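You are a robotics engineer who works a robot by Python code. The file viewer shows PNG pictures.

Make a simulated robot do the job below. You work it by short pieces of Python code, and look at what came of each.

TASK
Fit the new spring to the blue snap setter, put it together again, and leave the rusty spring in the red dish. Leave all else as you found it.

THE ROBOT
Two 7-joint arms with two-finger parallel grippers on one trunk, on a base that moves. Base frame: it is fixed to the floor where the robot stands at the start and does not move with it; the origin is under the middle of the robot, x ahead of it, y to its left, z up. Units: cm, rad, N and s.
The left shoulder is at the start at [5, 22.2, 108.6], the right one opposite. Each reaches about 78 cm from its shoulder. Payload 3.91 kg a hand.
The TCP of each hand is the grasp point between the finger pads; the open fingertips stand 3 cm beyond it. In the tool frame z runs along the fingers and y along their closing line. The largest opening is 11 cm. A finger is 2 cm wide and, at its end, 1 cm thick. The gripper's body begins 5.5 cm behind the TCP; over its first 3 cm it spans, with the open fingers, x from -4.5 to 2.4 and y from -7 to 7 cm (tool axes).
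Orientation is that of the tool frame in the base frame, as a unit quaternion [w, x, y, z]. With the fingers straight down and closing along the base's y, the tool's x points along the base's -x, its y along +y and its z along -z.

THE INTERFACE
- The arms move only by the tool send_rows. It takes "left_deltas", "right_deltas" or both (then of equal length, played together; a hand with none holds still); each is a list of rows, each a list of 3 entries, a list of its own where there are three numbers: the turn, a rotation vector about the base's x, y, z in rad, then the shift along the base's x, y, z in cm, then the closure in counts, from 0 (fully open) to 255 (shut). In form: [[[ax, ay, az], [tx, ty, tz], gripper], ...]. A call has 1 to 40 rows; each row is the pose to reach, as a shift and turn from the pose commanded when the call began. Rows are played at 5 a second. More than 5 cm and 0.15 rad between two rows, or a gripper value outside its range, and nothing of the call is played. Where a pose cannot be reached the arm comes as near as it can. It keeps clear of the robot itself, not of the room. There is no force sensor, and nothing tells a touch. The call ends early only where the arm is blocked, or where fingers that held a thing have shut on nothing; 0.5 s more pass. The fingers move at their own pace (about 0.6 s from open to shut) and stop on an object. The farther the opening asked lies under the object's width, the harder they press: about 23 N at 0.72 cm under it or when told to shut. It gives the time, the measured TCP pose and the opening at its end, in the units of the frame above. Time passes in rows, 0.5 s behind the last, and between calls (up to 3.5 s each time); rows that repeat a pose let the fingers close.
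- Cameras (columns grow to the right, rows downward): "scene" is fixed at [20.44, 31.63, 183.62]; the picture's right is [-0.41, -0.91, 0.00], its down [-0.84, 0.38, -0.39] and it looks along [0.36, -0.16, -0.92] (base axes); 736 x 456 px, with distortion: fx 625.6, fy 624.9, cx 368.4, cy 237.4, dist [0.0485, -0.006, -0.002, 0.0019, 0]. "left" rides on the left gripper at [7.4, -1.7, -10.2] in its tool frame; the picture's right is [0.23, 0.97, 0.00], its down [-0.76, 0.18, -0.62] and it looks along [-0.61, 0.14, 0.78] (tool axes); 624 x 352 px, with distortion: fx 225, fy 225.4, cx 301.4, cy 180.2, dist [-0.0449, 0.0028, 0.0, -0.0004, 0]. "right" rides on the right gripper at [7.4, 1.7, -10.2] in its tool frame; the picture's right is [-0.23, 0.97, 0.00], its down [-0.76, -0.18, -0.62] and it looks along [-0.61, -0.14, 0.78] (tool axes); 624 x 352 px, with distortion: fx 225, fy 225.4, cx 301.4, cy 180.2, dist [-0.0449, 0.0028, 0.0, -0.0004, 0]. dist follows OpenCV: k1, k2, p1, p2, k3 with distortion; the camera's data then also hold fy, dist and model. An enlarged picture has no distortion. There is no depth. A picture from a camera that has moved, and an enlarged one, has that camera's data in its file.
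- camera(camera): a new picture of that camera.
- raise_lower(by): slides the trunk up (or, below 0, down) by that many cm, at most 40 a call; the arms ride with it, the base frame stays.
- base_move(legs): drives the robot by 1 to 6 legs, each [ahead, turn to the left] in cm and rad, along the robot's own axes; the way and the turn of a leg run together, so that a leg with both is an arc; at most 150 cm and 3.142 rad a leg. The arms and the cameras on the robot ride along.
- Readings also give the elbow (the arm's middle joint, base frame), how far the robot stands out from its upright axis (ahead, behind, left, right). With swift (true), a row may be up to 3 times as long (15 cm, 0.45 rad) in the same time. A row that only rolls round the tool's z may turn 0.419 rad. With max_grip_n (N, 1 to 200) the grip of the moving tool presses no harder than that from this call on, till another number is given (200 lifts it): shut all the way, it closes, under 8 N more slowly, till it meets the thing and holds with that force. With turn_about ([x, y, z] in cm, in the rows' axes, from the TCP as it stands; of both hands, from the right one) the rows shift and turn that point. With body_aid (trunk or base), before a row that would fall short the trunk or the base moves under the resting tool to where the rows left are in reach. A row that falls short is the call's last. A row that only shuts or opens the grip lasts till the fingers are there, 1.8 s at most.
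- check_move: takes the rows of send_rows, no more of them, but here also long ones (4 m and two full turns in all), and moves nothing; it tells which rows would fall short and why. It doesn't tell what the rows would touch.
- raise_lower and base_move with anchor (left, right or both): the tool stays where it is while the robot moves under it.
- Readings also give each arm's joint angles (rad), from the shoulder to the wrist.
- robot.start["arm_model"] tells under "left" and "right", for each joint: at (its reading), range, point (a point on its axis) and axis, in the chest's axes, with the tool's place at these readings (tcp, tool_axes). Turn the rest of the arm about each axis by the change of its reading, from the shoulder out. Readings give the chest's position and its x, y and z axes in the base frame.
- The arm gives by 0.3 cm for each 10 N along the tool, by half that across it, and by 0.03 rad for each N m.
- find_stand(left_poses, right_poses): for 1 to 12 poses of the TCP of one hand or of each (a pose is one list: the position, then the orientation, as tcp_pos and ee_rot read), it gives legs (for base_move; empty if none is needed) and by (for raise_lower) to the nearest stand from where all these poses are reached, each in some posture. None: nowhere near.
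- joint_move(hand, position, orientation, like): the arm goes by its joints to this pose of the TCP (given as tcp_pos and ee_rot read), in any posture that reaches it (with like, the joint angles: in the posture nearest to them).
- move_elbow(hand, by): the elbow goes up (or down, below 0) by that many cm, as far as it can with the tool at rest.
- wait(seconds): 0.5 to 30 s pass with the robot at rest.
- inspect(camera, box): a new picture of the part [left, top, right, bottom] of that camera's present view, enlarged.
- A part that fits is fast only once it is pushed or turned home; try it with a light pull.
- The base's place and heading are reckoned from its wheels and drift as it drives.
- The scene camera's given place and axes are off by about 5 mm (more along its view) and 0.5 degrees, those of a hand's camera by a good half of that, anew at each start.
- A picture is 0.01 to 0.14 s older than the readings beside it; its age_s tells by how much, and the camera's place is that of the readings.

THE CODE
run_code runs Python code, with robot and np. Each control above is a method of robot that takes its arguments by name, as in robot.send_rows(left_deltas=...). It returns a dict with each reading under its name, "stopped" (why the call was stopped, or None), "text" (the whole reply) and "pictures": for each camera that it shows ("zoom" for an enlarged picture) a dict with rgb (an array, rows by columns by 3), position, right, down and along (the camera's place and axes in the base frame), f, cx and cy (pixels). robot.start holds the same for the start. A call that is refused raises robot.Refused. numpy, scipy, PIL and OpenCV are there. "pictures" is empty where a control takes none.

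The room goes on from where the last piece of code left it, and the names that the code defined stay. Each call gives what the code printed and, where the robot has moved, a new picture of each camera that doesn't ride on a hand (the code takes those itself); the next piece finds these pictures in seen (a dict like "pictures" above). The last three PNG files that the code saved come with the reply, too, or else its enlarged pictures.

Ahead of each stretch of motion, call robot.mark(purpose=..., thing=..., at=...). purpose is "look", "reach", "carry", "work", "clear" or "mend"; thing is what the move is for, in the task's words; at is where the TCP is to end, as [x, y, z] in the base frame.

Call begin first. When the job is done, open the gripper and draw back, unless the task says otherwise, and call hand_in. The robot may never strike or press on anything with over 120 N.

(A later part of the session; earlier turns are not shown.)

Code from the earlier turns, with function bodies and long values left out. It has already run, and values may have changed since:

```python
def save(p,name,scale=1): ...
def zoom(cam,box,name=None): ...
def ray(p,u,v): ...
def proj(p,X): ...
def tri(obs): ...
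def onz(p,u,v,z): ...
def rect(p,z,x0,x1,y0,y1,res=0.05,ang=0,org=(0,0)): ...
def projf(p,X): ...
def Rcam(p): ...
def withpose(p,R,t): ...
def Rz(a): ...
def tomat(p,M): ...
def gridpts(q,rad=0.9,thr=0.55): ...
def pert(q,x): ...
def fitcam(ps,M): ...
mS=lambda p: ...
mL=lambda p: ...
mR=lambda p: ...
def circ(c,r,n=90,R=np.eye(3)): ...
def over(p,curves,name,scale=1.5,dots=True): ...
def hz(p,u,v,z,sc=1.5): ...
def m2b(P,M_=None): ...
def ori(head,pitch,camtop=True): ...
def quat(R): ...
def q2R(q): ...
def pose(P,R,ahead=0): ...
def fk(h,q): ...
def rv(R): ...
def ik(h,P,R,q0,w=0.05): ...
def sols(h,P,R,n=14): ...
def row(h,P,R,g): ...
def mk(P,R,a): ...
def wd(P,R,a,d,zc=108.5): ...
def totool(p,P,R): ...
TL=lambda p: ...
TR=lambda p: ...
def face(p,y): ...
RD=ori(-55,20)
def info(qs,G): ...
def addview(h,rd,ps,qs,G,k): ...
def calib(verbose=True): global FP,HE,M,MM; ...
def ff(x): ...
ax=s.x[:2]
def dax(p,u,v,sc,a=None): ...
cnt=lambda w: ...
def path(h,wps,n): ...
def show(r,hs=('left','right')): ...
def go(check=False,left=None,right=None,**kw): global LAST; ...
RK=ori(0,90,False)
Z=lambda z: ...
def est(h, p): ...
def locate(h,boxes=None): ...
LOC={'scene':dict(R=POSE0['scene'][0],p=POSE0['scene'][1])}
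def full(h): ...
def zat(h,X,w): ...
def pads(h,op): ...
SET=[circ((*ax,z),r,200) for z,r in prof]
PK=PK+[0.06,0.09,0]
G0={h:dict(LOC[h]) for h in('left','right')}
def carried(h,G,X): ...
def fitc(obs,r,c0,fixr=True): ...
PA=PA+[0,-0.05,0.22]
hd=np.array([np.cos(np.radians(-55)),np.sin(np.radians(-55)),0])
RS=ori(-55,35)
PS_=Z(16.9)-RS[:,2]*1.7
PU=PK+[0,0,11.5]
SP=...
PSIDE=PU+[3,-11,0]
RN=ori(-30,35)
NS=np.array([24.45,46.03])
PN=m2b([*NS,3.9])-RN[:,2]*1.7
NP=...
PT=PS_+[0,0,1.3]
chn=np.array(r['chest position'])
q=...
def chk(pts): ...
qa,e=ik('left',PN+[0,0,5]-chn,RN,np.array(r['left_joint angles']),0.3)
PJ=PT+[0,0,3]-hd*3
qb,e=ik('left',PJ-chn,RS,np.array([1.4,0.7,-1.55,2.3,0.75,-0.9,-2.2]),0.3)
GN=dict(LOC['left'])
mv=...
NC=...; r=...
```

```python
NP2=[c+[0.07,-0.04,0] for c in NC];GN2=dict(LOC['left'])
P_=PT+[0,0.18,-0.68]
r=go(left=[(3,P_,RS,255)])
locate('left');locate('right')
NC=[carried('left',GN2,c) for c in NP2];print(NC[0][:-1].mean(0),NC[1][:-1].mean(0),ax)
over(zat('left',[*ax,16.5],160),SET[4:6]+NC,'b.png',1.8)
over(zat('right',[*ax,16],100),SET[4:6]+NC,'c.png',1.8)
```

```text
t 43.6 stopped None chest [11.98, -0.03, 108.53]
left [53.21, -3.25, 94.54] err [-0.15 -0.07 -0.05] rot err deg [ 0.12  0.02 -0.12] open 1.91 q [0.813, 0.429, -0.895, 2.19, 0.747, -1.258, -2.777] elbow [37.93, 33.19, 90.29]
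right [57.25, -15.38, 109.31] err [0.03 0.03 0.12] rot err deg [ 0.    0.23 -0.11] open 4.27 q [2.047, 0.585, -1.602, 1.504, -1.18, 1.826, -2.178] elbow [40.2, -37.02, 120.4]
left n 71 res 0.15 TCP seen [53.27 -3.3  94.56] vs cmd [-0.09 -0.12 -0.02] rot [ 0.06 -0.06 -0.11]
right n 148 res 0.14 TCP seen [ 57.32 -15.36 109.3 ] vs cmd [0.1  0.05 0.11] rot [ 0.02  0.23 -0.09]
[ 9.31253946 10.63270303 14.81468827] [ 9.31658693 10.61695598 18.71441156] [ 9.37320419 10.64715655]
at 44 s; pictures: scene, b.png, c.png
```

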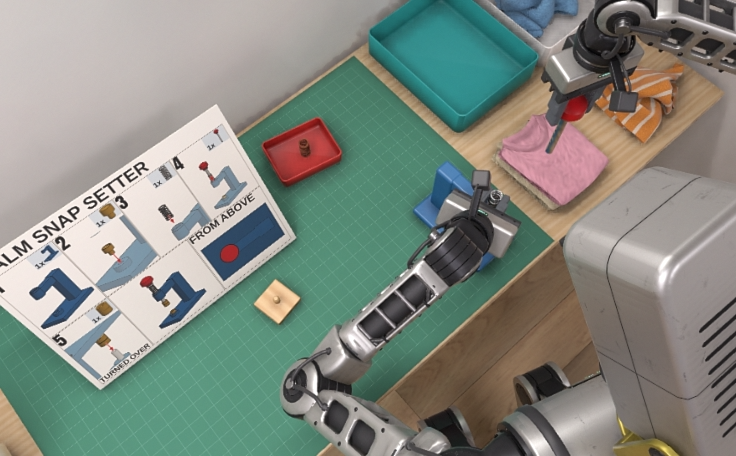

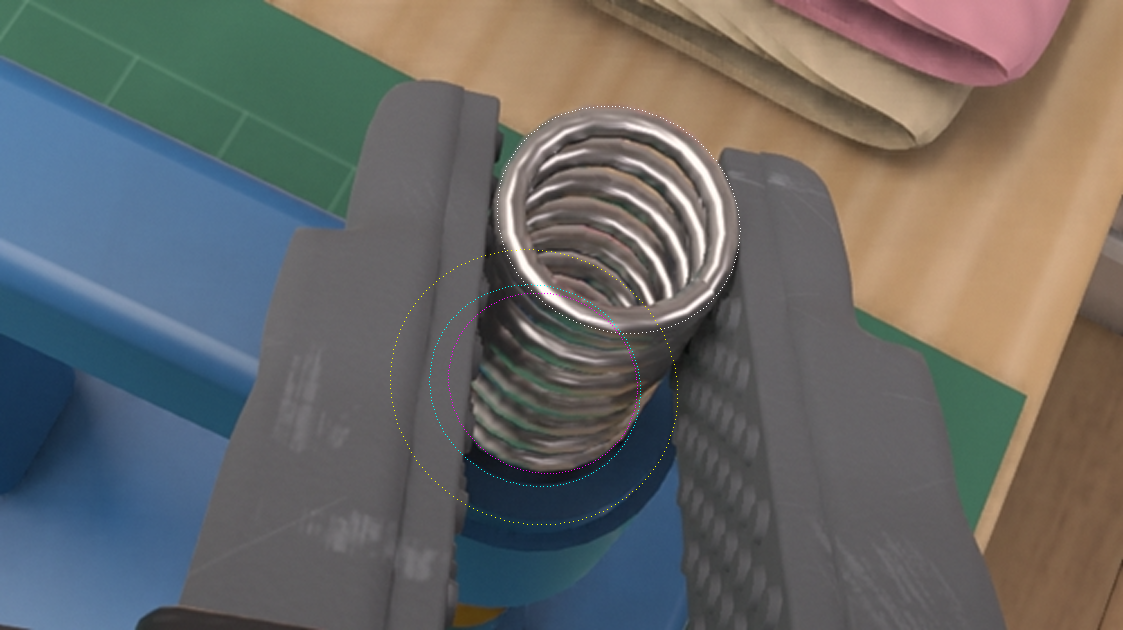

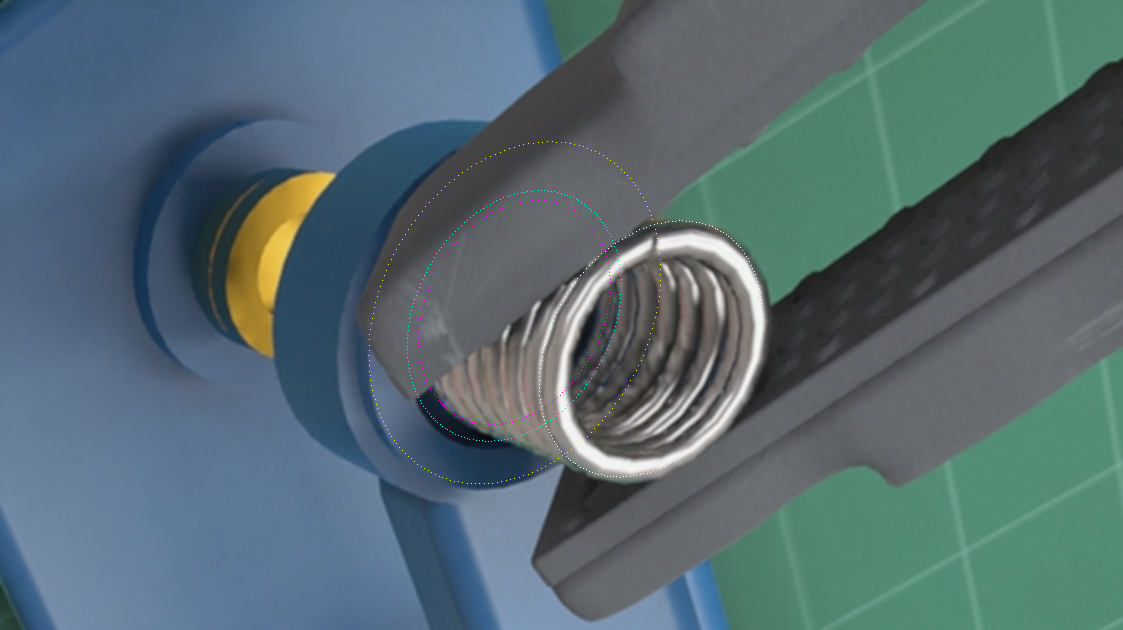

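```python
P_=P_+[0.07,0.03,-0.6]
r=go(left=[(1,P_+[0,0,.55],RS,255),(4,P_,RS,255)])
locate('left');locate('right')
NC=[carried('left',GN2,c) for c in NP2];print(NC[0][:-1].mean(0),NC[1][:-1].mean(0),ax)
over(zat('left',[*ax,16.5],160),SET[4:6]+NC,'b.png',1.8)
over(zat('right',[*ax,16],100),SET[4:6]+NC,'c.png',1.8)
```

```text
t 44.7 stopped None chest [11.99, -0.05, 108.63]
left [53.44, -3.19, 94.48] err [ 0.01 -0.04  0.49] rot err deg [-0.3  -0.57 -0.24] open 1.89 q [0.846, 0.469, -0.942, 2.189, 0.749, -1.199, -2.747] elbow [38.35, 34.06, 91.61]
right [57.22, -15.39, 109.32] err [-0.    0.02  0.13] rot err deg [ 0.    0.23 -0.11] open 4.27 q [2.046, 0.585, -1.602, 1.506, -1.18, 1.824, -2.176] elbow [40.2, -37.02, 120.4]
left n 73 res 0.15 TCP seen [53.47 -3.16 94.41] vs cmd [ 0.04 -0.01  0.42] rot [-0.3  -0.58 -0.1 ]
right n 147 res 0.15 TCP seen [ 57.28 -15.36 109.31] vs cmd [0.06 0.05 0.12] rot [ 0.03  0.18 -0.09]
[ 9.57491811 10.66789814 14.67606896] [ 9.55280236 10.68562316 18.57549856] [ 9.37320419 10.64715655]
at 45 s; pictures: scene, b.png, c.png
```

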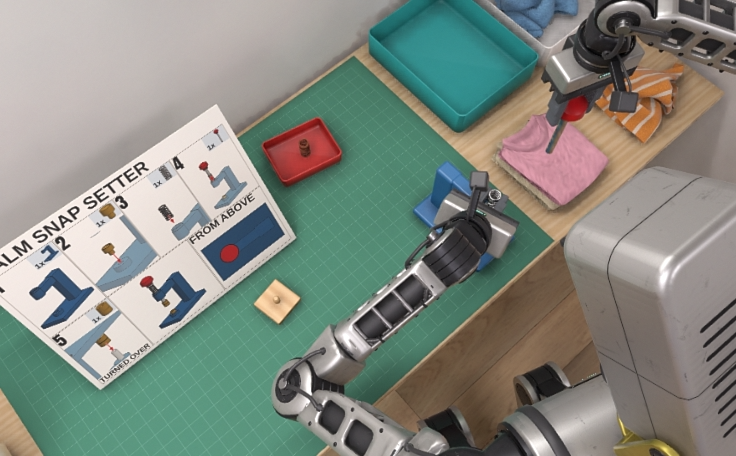

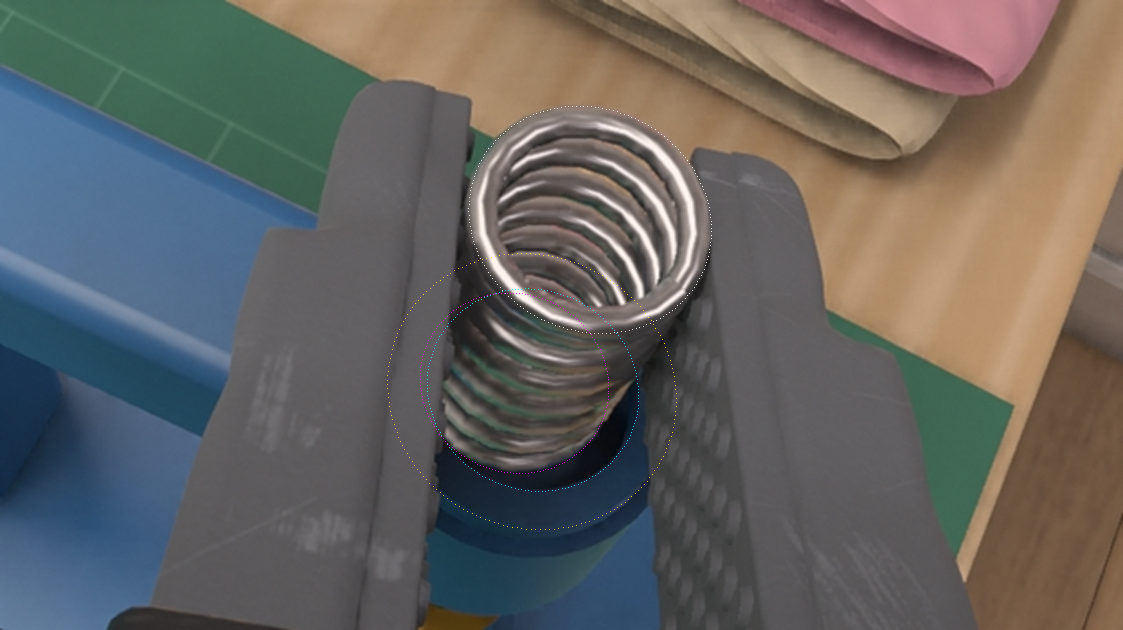

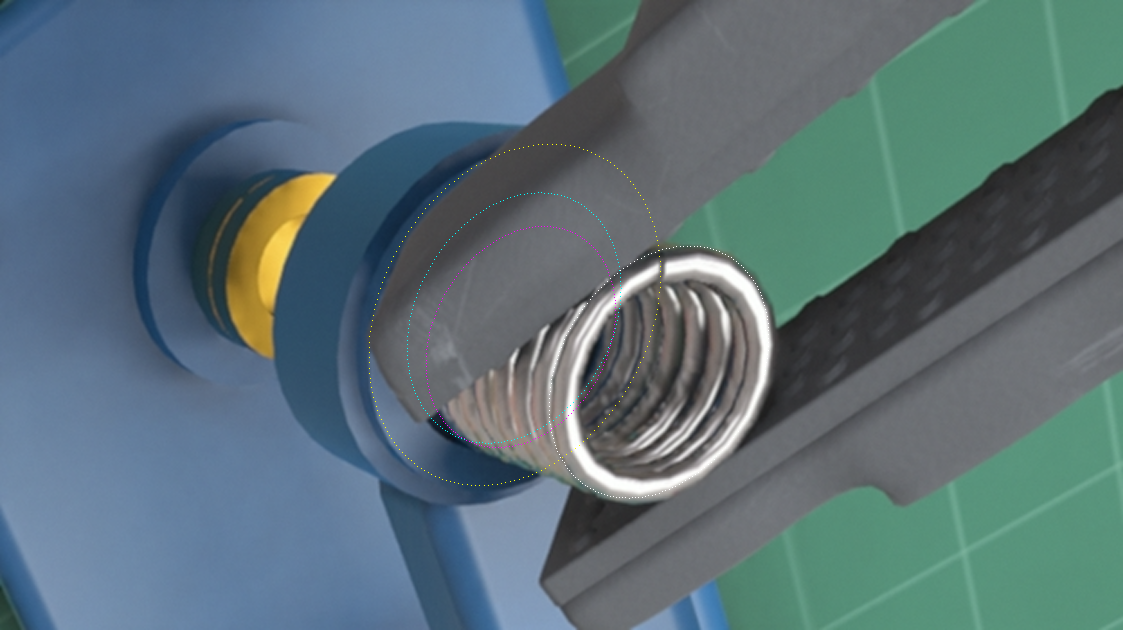

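```python
robot.mark(purpose='mend',thing='new spring',at=(P_+[-.15,-.07,0]).tolist())
Pa=P_+[0,0,.36];P_=Pa+[-.15,-.07,0]
r=go(left=[(2,Pa,RS,255),(4,P_,RS,255)])
locate('left');locate('right')
NC=[carried('left',GN2,c) for c in NP2];print(NC[0][:-1].mean(0),NC[1][:-1].mean(0),ax)
over(zat('left',[*ax,16.5],160),SET[4:6]+NC,'b.png',1.8)
over(zat('right',[*ax,16],100),SET[4:6]+NC,'c.png',1.8)
```

```text
t 45.8 stopped None chest [12.01, -0.04, 108.62]
left [53.32, -3.28, 94.41] err [ 0.04 -0.06  0.06] rot err deg [-0.02 -0.26 -0.17] open 1.89 q [0.852, 0.468, -0.944, 2.19, 0.754, -1.213, -2.74] elbow [38.24, 34.35, 91.64]
right [57.25, -15.38, 109.33] err [0.03 0.03 0.14] rot err deg [ 0.    0.23 -0.11] open 4.27 q [2.047, 0.585, -1.602, 1.504, -1.18, 1.824, -2.178] elbow [40.2, -37.02, 120.4]
left n 70 res 0.16 TCP seen [53.35 -3.17 94.41] vs cmd [0.07 0.05 0.07] rot [ 0.03 -0.28 -0.06]
right n 147 res 0.14 TCP seen [ 57.31 -15.35 109.32] vs cmd [0.09 0.06 0.12] rot [ 0.02  0.22 -0.09]
[ 9.44353071 10.72663527 14.66511977] [ 9.43447154 10.71711724 18.564773  ] [ 9.37320419 10.64715655]
at 46 s; pictures: scene, b.png, c.png
```

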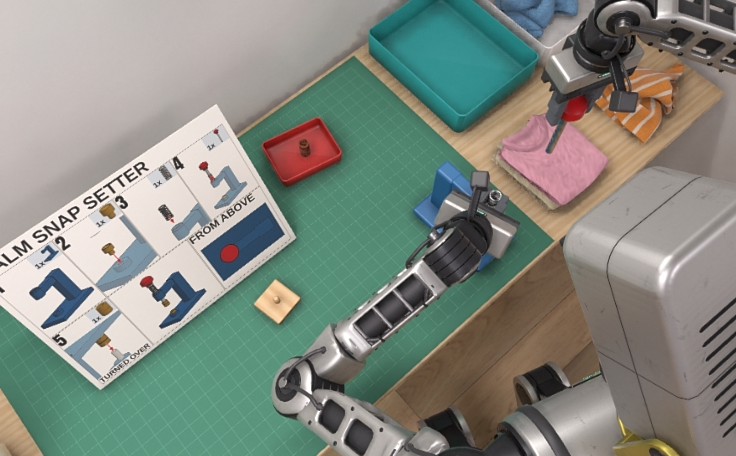

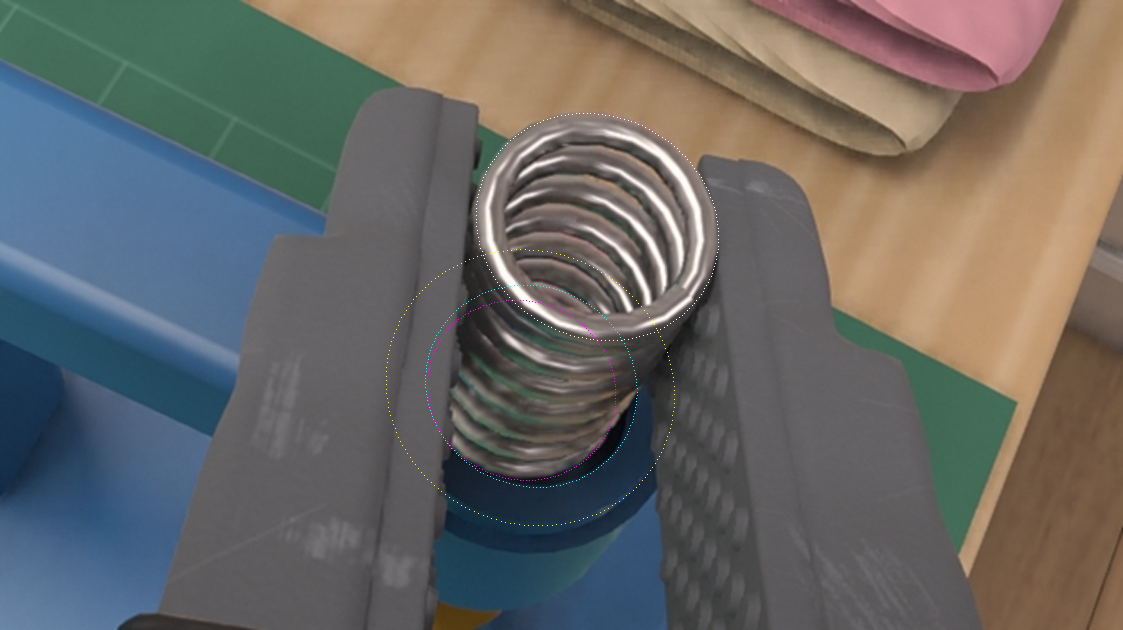

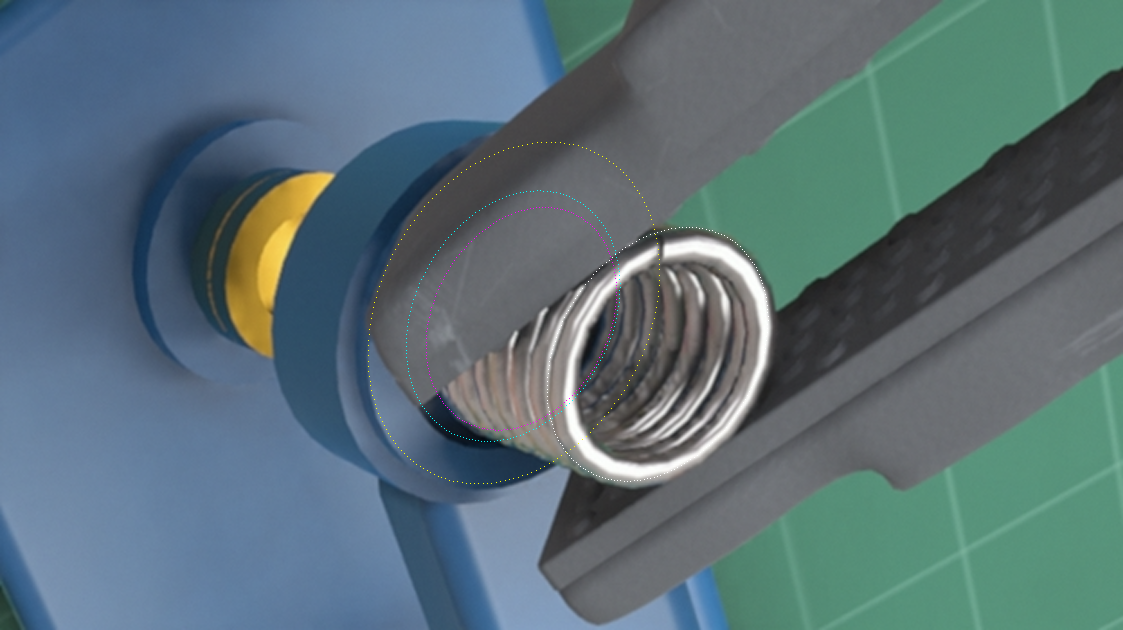

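```python
Pa=P_+[-.06,-.10,0];P_=Pa+[0,0,-.38]
robot.mark(purpose='carry',thing='new spring',at=P_.tolist())
r=go(left=[(2,Pa,RS,255),(5,P_,RS,255)])
locate('left');locate('right')
NC=[carried('left',GN2,c) for c in NP2];print(NC[0][:-1].mean(0),NC[1][:-1].mean(0),ax)
over(zat('left',[*ax,16.5],160),SET[4:6]+NC,'b.png',1.8)
over(zat('right',[*ax,16],100),SET[4:6]+NC,'c.png',1.8)
```

```text
t 46.8 stopped None chest [11.98, -0.02, 108.63]
left [53.07, -3.28, 94.53] err [-0.15  0.04  0.56] rot err deg [-0.03 -0.6   0.09] open 1.89 q [0.848, 0.468, -0.948, 2.194, 0.744, -1.21, -2.738] elbow [38.12, 34.18, 91.48]
right [57.21, -15.35, 109.34] err [-0.01  0.06  0.15] rot err deg [ 0.    0.23 -0.11] open 4.27 q [2.046, 0.585, -1.602, 1.506, -1.18, 1.824, -2.176] elbow [40.2, -37.02, 120.4]
left n 73 res 0.15 TCP seen [53.24 -3.21 94.4 ] vs cmd [0.01 0.11 0.44] rot [-0.08 -0.6  -0.04]
right n 147 res 0.15 TCP seen [ 57.27 -15.32 109.33] vs cmd [0.05 0.09 0.14] rot [ 0.    0.19 -0.08]
[ 9.33940552 10.70487467 14.66444155] [ 9.3112467  10.70906942 18.56388787] [ 9.37320419 10.64715655]
at 47 s; pictures: scene, b.png, c.png
```

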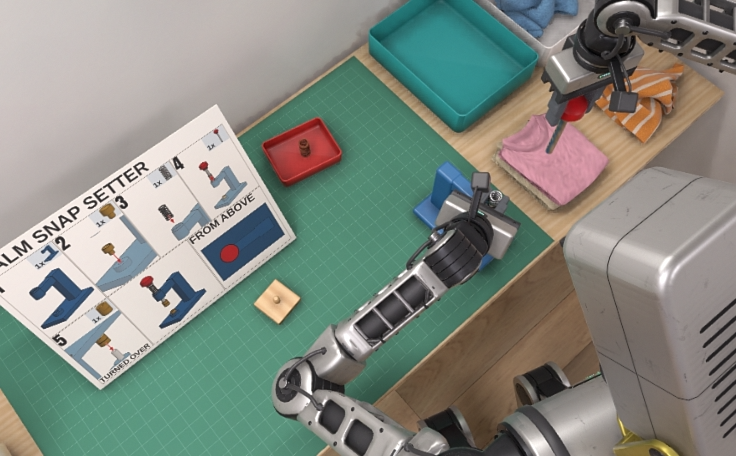

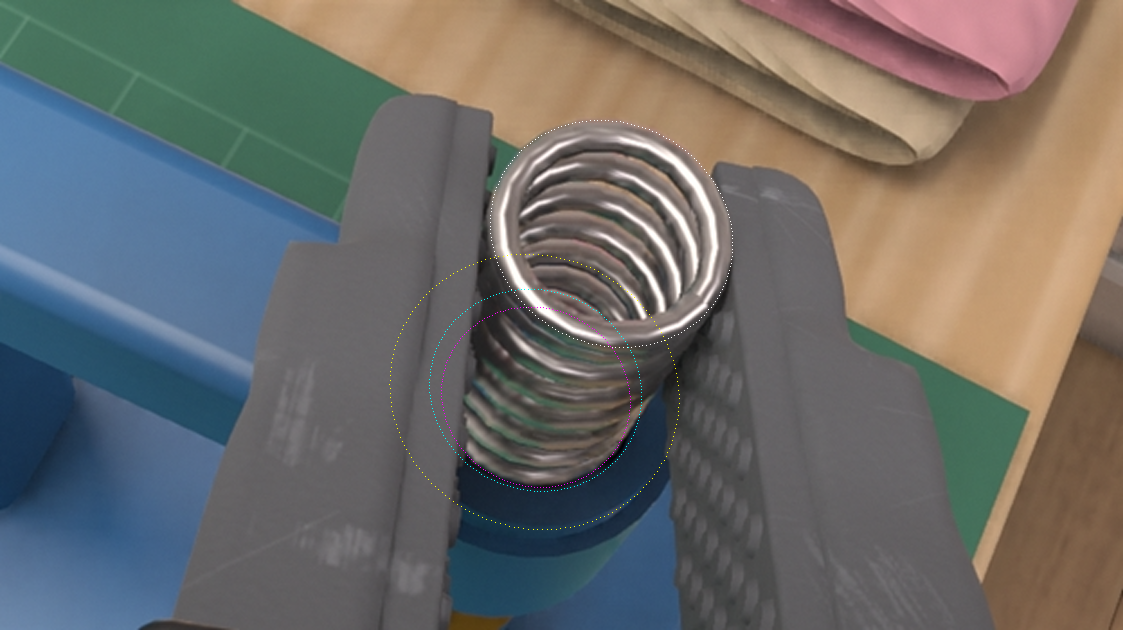

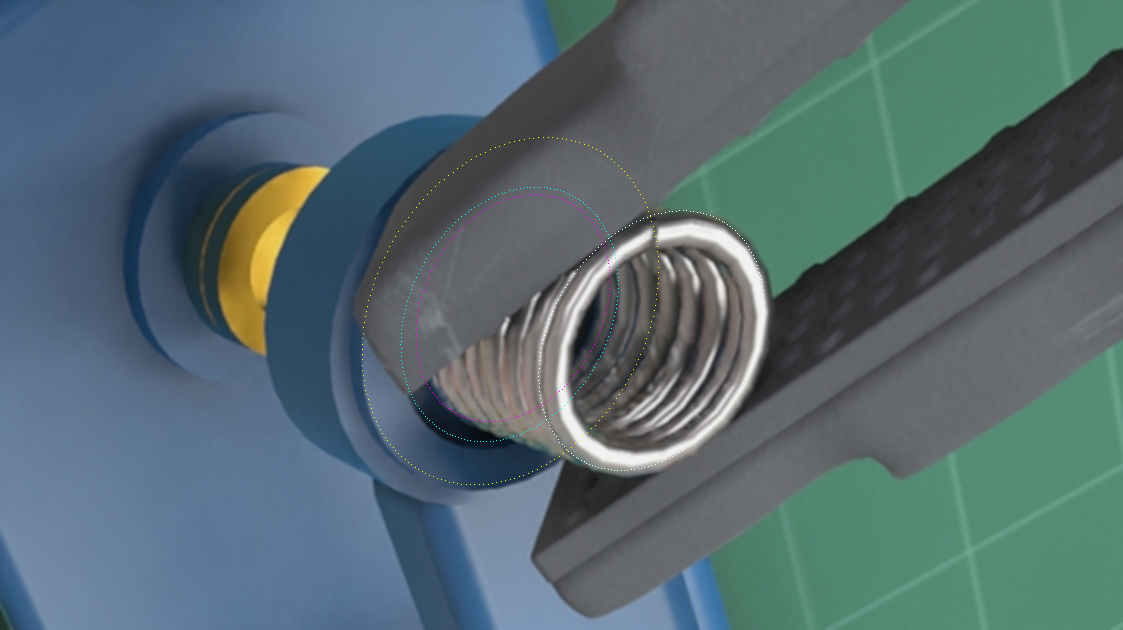

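```python
Pa=P_+[0,0,.33];P_=Pa+[.07,-.06,0]
robot.mark(purpose='mend',thing='new spring',at=P_.tolist())
r=go(left=[(2,Pa,RS,255),(4,P_,RS,255)])
locate('left');locate('right')
NC=[carried('left',GN2,c) for c in NP2];print(NC[0][:-1].mean(0),NC[1][:-1].mean(0),ax)
def bright(p,g=0.6):
    q=dict(p);q['rgb']=(255*(p['rgb']/255.)**g).astype(np.uint8);return q
over(bright(zat('left',[*ax,14.7],90)),SET[5:6]+NC[:1],'b.png',1.8)
over(bright(zat('right',[*ax,15],80)),SET[5:6]+NC[:1],'c.png',1.8)
```

```text
t 47.7 stopped None chest [12.02, -0.04, 108.61]
left [53.23, -3.43, 94.39] err [-0.06 -0.05  0.09] rot err deg [ 0.17  0.11 -0.15] open 1.89 q [0.853, 0.461, -0.949, 2.189, 0.75, -1.215, -2.737] elbow [38.22, 34.07, 91.44]
right [57.25, -15.39, 109.33] err [0.03 0.02 0.14] rot err deg [ 0.    0.23 -0.11] open 4.27 q [2.047, 0.585, -1.602, 1.504, -1.18, 1.826, -2.178] elbow [40.2, -37.02, 120.4]
left n 69 res 0.17 TCP seen [53.27 -3.39 94.28] vs cmd [-0.02 -0.01 -0.02] rot [ 0.07 -0.03 -0.12]
right n 147 res 0.14 TCP seen [ 57.32 -15.36 109.31] vs cmd [0.1  0.05 0.12] rot [ 0.02  0.23 -0.1 ]
[ 9.28794001 10.54634592 14.52441077] [ 9.29364665 10.52927579 18.42405655] [ 9.37320419 10.64715655]
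at 48 s; pictures: scene, b.png, c.png
```

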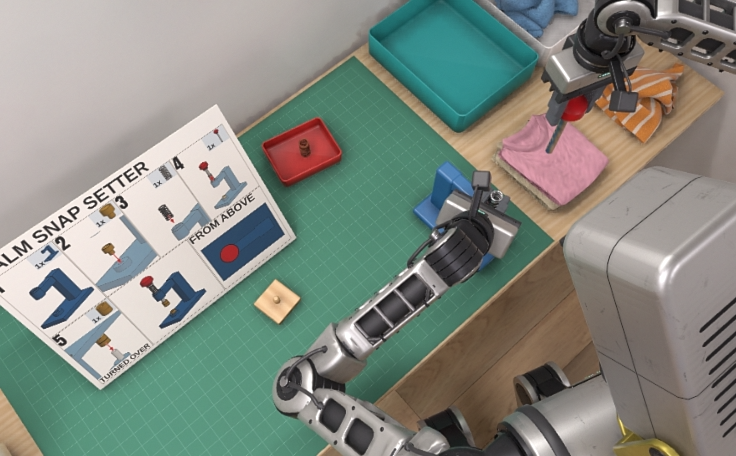

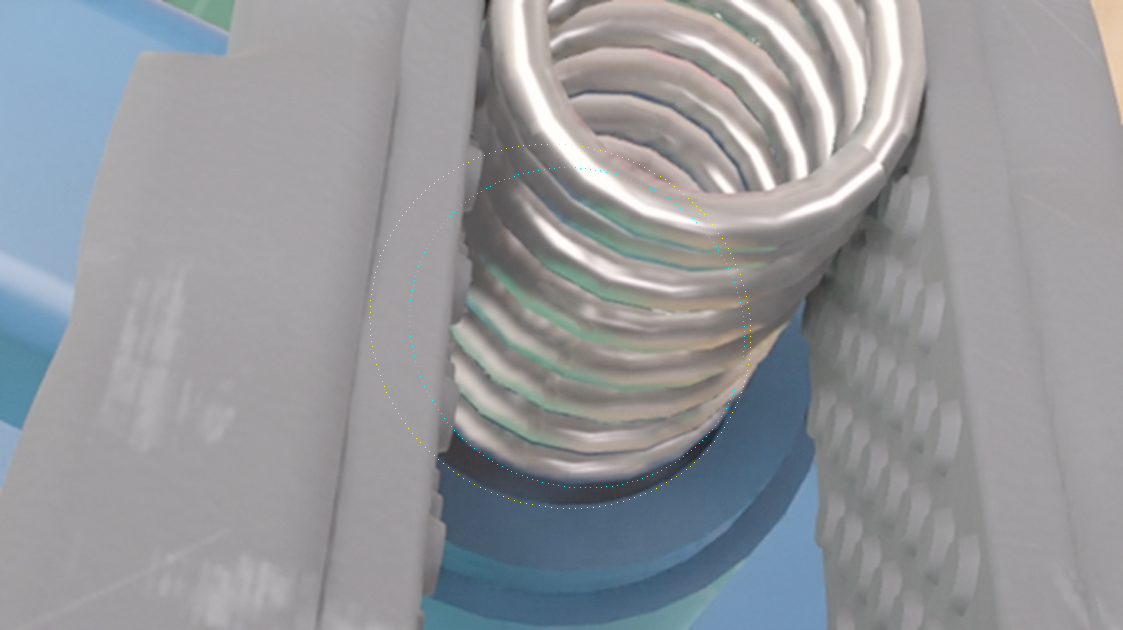

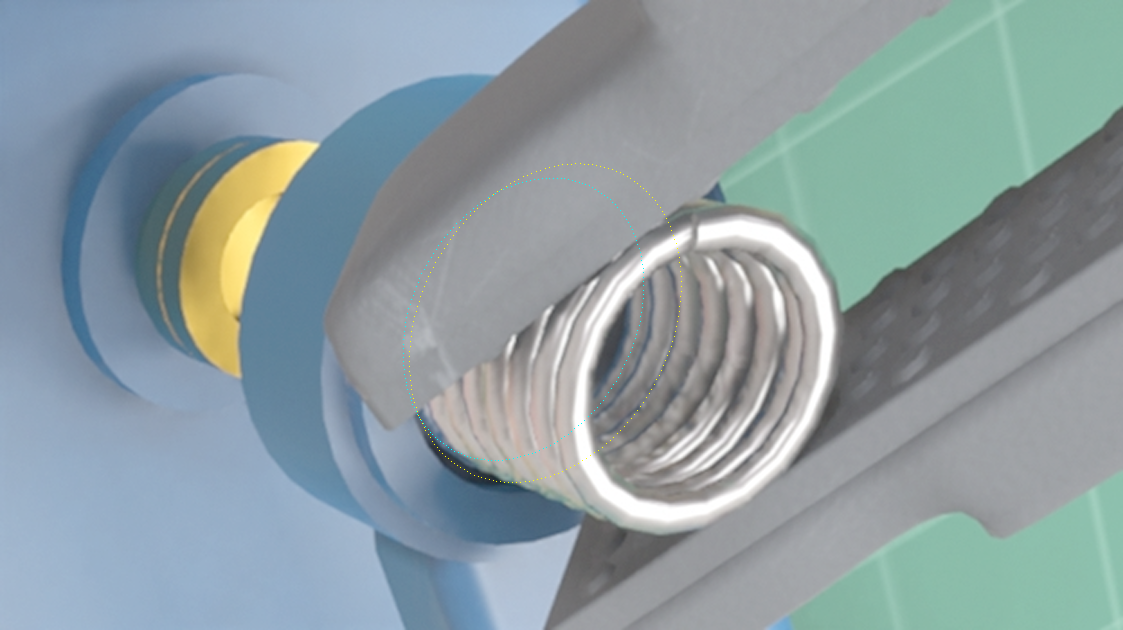

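```python
P_=P_+[.02,.06,-.35]
robot.mark(purpose='carry',thing='new spring',at=P_.tolist())
r=go(left=[(3,P_,RS,255)])
locate('left')
NC=[carried('left',GN2,c) for c in NP2];print(NC[0][:-1].mean(0),NC[1][:-1].mean(0),ax)
over(bright(zat('left',[*ax,14.7],90)),SET[5:6]+NC[:1],'b.png',1.8)
PLW=PS_-hd*5.8-[0,0,0.5]
mv=dict(left=[(1,P_,RS,cnt(2.3)),(3,P_,RS,cnt(4.2)),(9,PLW,ori(-55,30),cnt(4.2))],right=[(6,PSIDE,RK,255),(14,PU-[0.09,0.05,0.7],RK,255)])
go(True,**mv)
```

```text
t 48.6 stopped None chest [12.02, -0.04, 108.62]
left [53.22, -3.38, 94.04] err [-0.09 -0.06  0.09] rot err deg [ 0.05 -0.12 -0.15] open 1.89 q [0.846, 0.466, -0.953, 2.187, 0.747, -1.206, -2.74] elbow [38.46, 33.82, 91.36]
right [57.25, -15.37, 109.32] err [0.03 0.04 0.13] rot err deg [ 0.    0.23 -0.11] open 4.27 q [2.047, 0.585, -1.602, 1.504, -1.18, 1.824, -2.178] elbow [40.2, -37.02, 120.4]
left n 72 res 0.17 TCP seen [53.33 -3.29 94.  ] vs cmd [0.02 0.03 0.05] rot [ 0.06 -0.09 -0.09]
[ 9.37243878 10.61856297 14.24950845] [ 9.37488261 10.60283507 18.14939444] [ 9.37320419 10.64715655]
left_deltas max step 1.39 0.021
right_deltas max step 2.09 0.0
every row is in reach
at 49 s; pictures: scene, b.png
```

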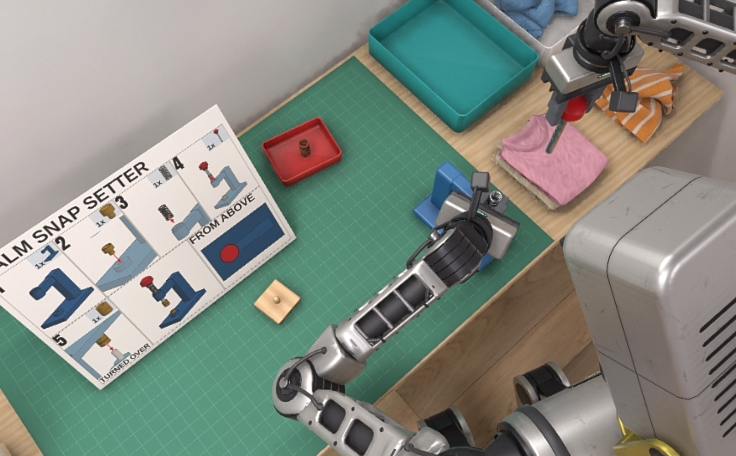

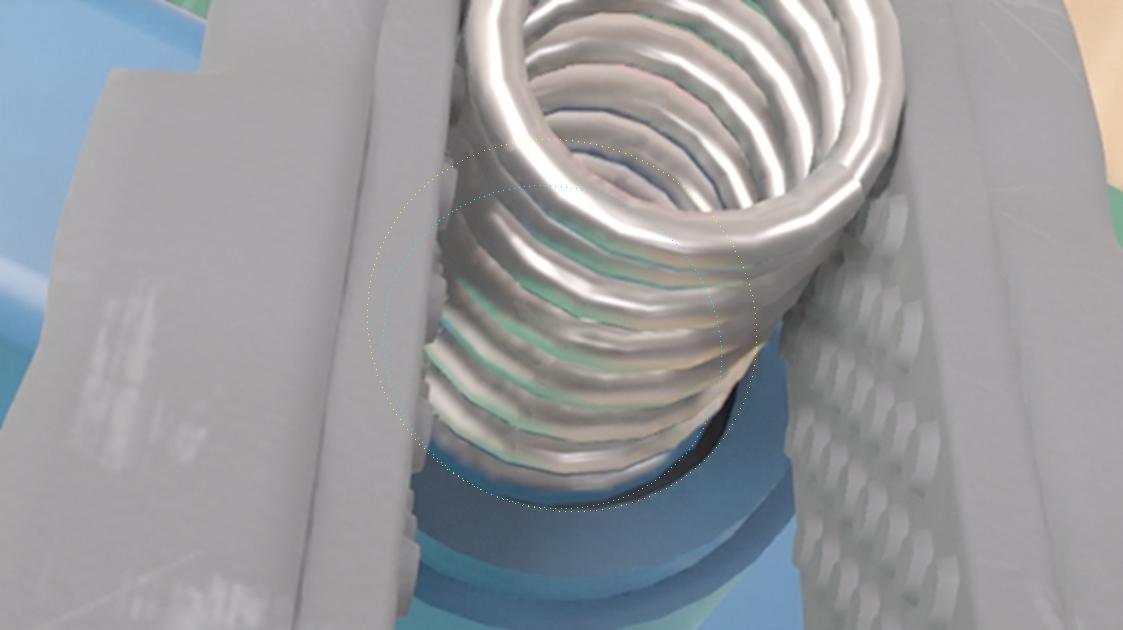

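```python
robot.mark(purpose='clear',thing='new spring',at=PLW.tolist())
r=go(left=mv['left'])
PH=PU-[0.09,0.05,0.7]
robot.mark(purpose='carry',thing='plunger of the blue snap setter',at=PK.tolist())
r=go(right=[(7,PH+[0,0,.4],RK,255),(9,PH,RK,255)])
locate('left');locate('right')
ROD=[circ((*ax,z),.6,120) for z in (8.52,12)]
def showrod(w=(180,110,70),z=17.5):
    RC=[carried('right',G0['right'],c) for c in ROD];print('rod',RC[0][:-1].mean(0).round(3),RC[1][:-1].mean(0).round(3),ax.round(3))
    V=[zat(h,[*ax,z],w_) for h,w_ in zip(('left','right','scene'),w)]
    for q,n in zip(V,'abc'): over(q,SET[4:6]+[SP[1]]+RC[:1],n+'.png',1.8)
    return V
V=showrod()
```

```text
t 51.2 stopped None chest [12.02, -0.04, 108.62]
left [49.87, 1.35, 93.5] err [-0.16 -0.04  0.03] rot err deg [-0.03 -0.05 -0.01] open 4.11 q [0.689, 0.698, -0.888, 2.391, 0.723, -1.054, -2.731] elbow [33.34, 40.15, 91.07]
right [57.25, -15.38, 109.31] err [0.03 0.03 0.12] rot err deg [ 0.    0.23 -0.11] open 4.27 q [2.047, 0.585, -1.602, 1.504, -1.18, 1.824, -2.178] elbow [40.2, -37.02, 120.4]
t 54.0 stopped None chest [12.02, -0.04, 108.67]
left [49.88, 1.32, 93.49] err [-0.15 -0.07  0.02] rot err deg [ 0.12 -0.06  0.22] open 4.11 q [0.689, 0.696, -0.89, 2.389, 0.721, -1.054, -2.731] elbow [33.08, 40.36, 91.27]
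right [54.02, -4.48, 108.37] err [-0.11 -0.02 -0.12] rot err deg [ 0.    0.23 -0.11] open 4.27 q [2.047, 0.339, -1.585, 1.517, -1.122, 1.737, -1.929] elbow [42.32, -30.46, 121.72]
left n 91 res 0.17 TCP seen [49.92  1.51 93.45] vs cmd [-0.11  0.11 -0.01] rot [ 0.04 -0.03  0.03]
right n 140 res 0.13 TCP seen [ 54.07  -4.44 108.37] vs cmd [-0.06  0.02 -0.12] rot [-0.02  0.2  -0.08]
rod [ 9.247 10.813 19.23 ] [ 9.257 10.795 22.71 ] [ 9.373 10.647]
at 54 s; pictures: scene, a.png, b.png, c.png
```

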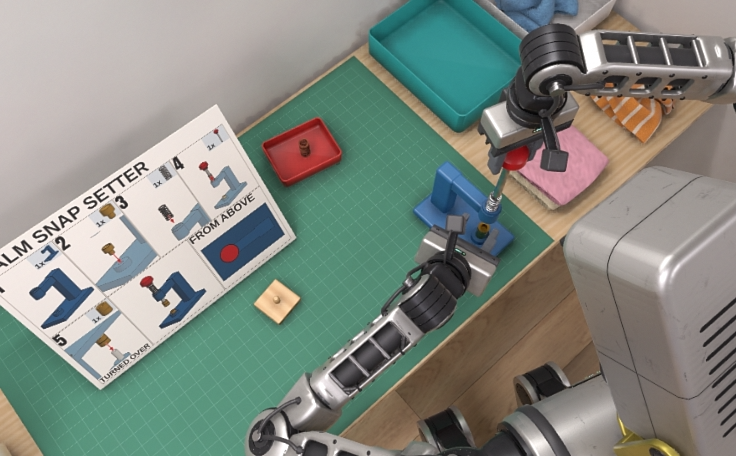

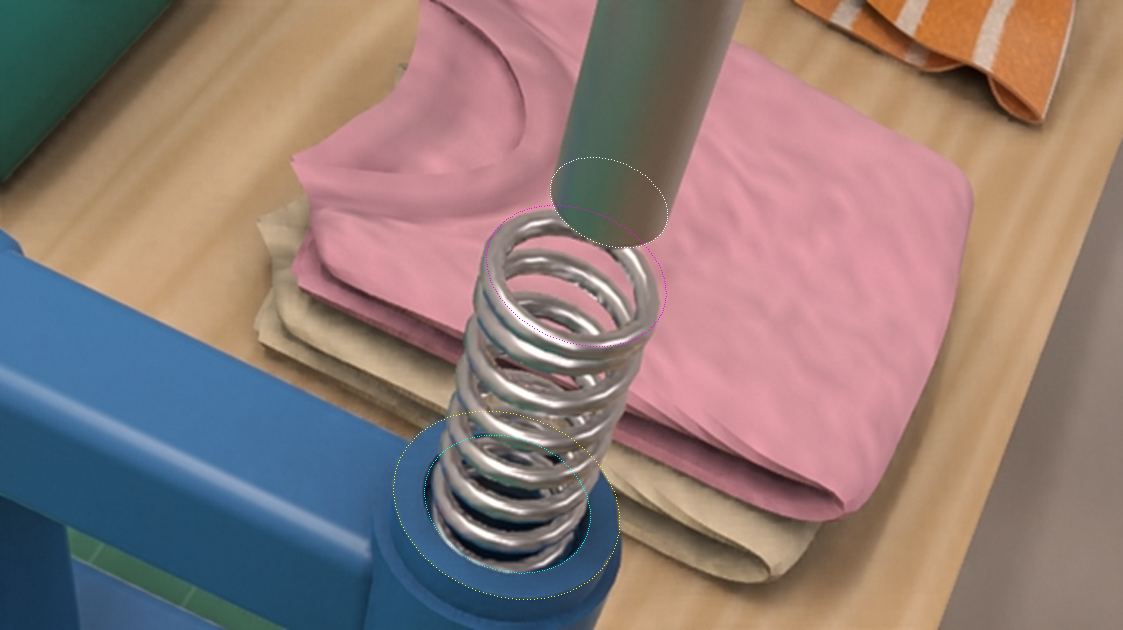

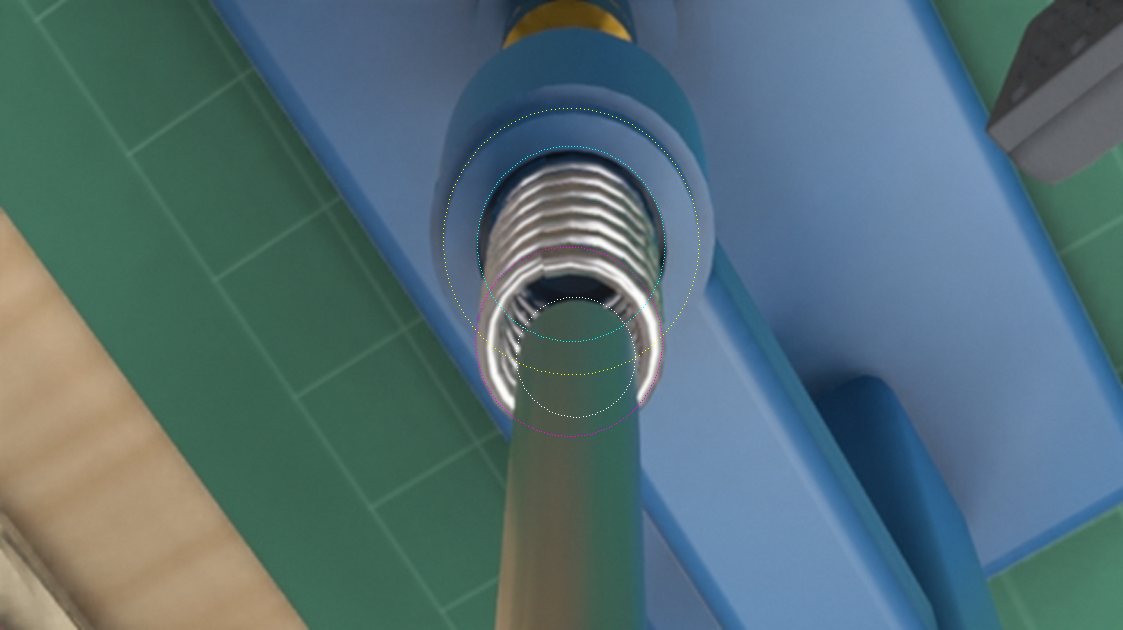

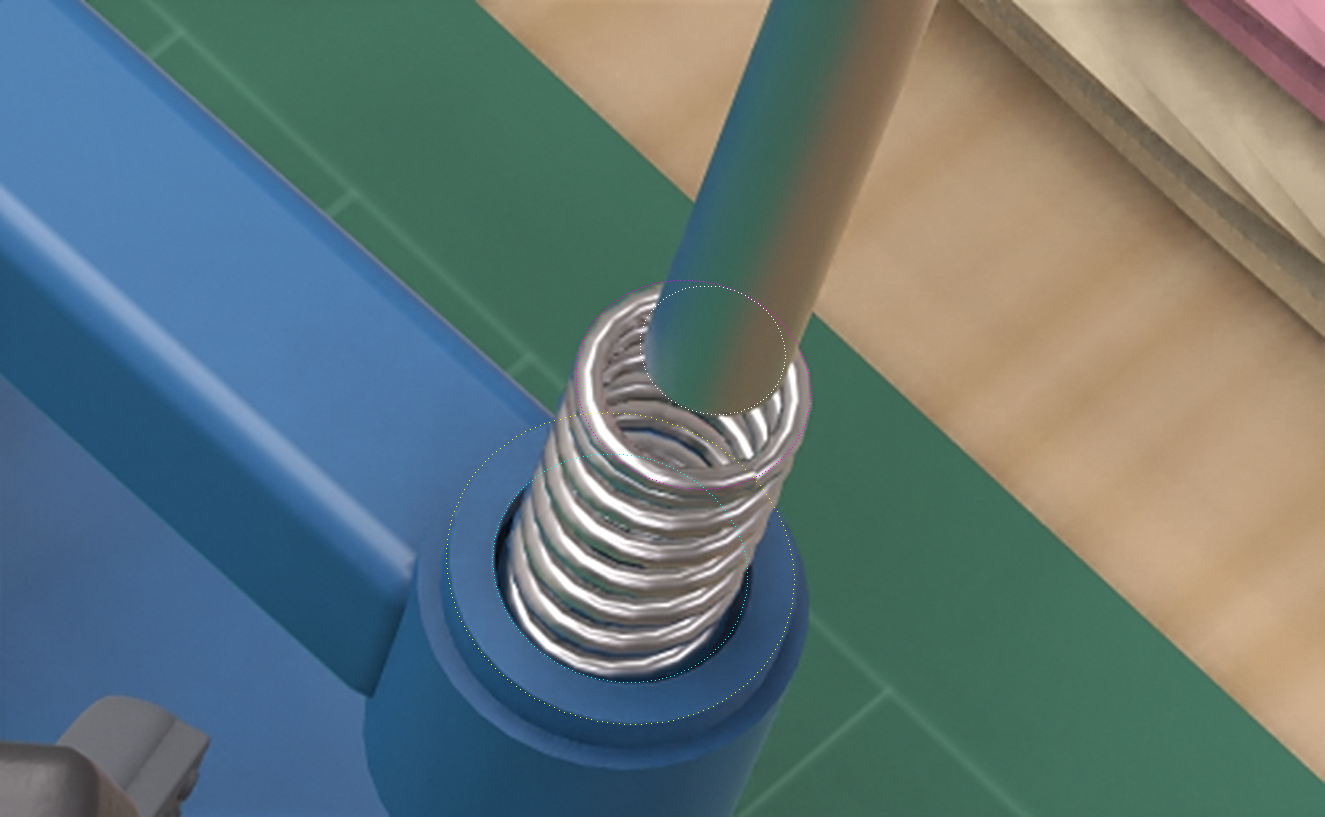

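```python
PH=PH+[.185,-.104,-.7]
r=go(right=[(3,PH,RK,255)])
locate('left');locate('right');V=showrod()
```

```text
t 54.9 stopped None chest [12.02, -0.04, 108.67]
left [49.88, 1.31, 93.49] err [-0.15 -0.08  0.02] rot err deg [ 0.06 -0.1   0.04] open 4.11 q [0.689, 0.696, -0.89, 2.389, 0.721, -1.054, -2.731] elbow [33.08, 40.36, 91.27]
right [54.27, -4.63, 107.73] err [-0.05 -0.07 -0.06] rot err deg [ 0.    0.23 -0.11] open 4.27 q [2.037, 0.346, -1.59, 1.527, -1.133, 1.726, -1.93] elbow [42.6, -30.68, 121.36]
left n 90 res 0.17 TCP seen [49.92  1.49 93.46] vs cmd [-0.11  0.1  -0.01] rot [ 0.04 -0.03  0.02]
right n 133 res 0.13 TCP seen [ 54.25  -4.62 107.73] vs cmd [-0.06 -0.06 -0.06] rot [ 0.02  0.23 -0.11]
rod [ 9.365 10.595 18.586] [ 9.377 10.576 22.066] [ 9.373 10.647]
at 55 s; pictures: scene, a.png, b.png, c.png
```

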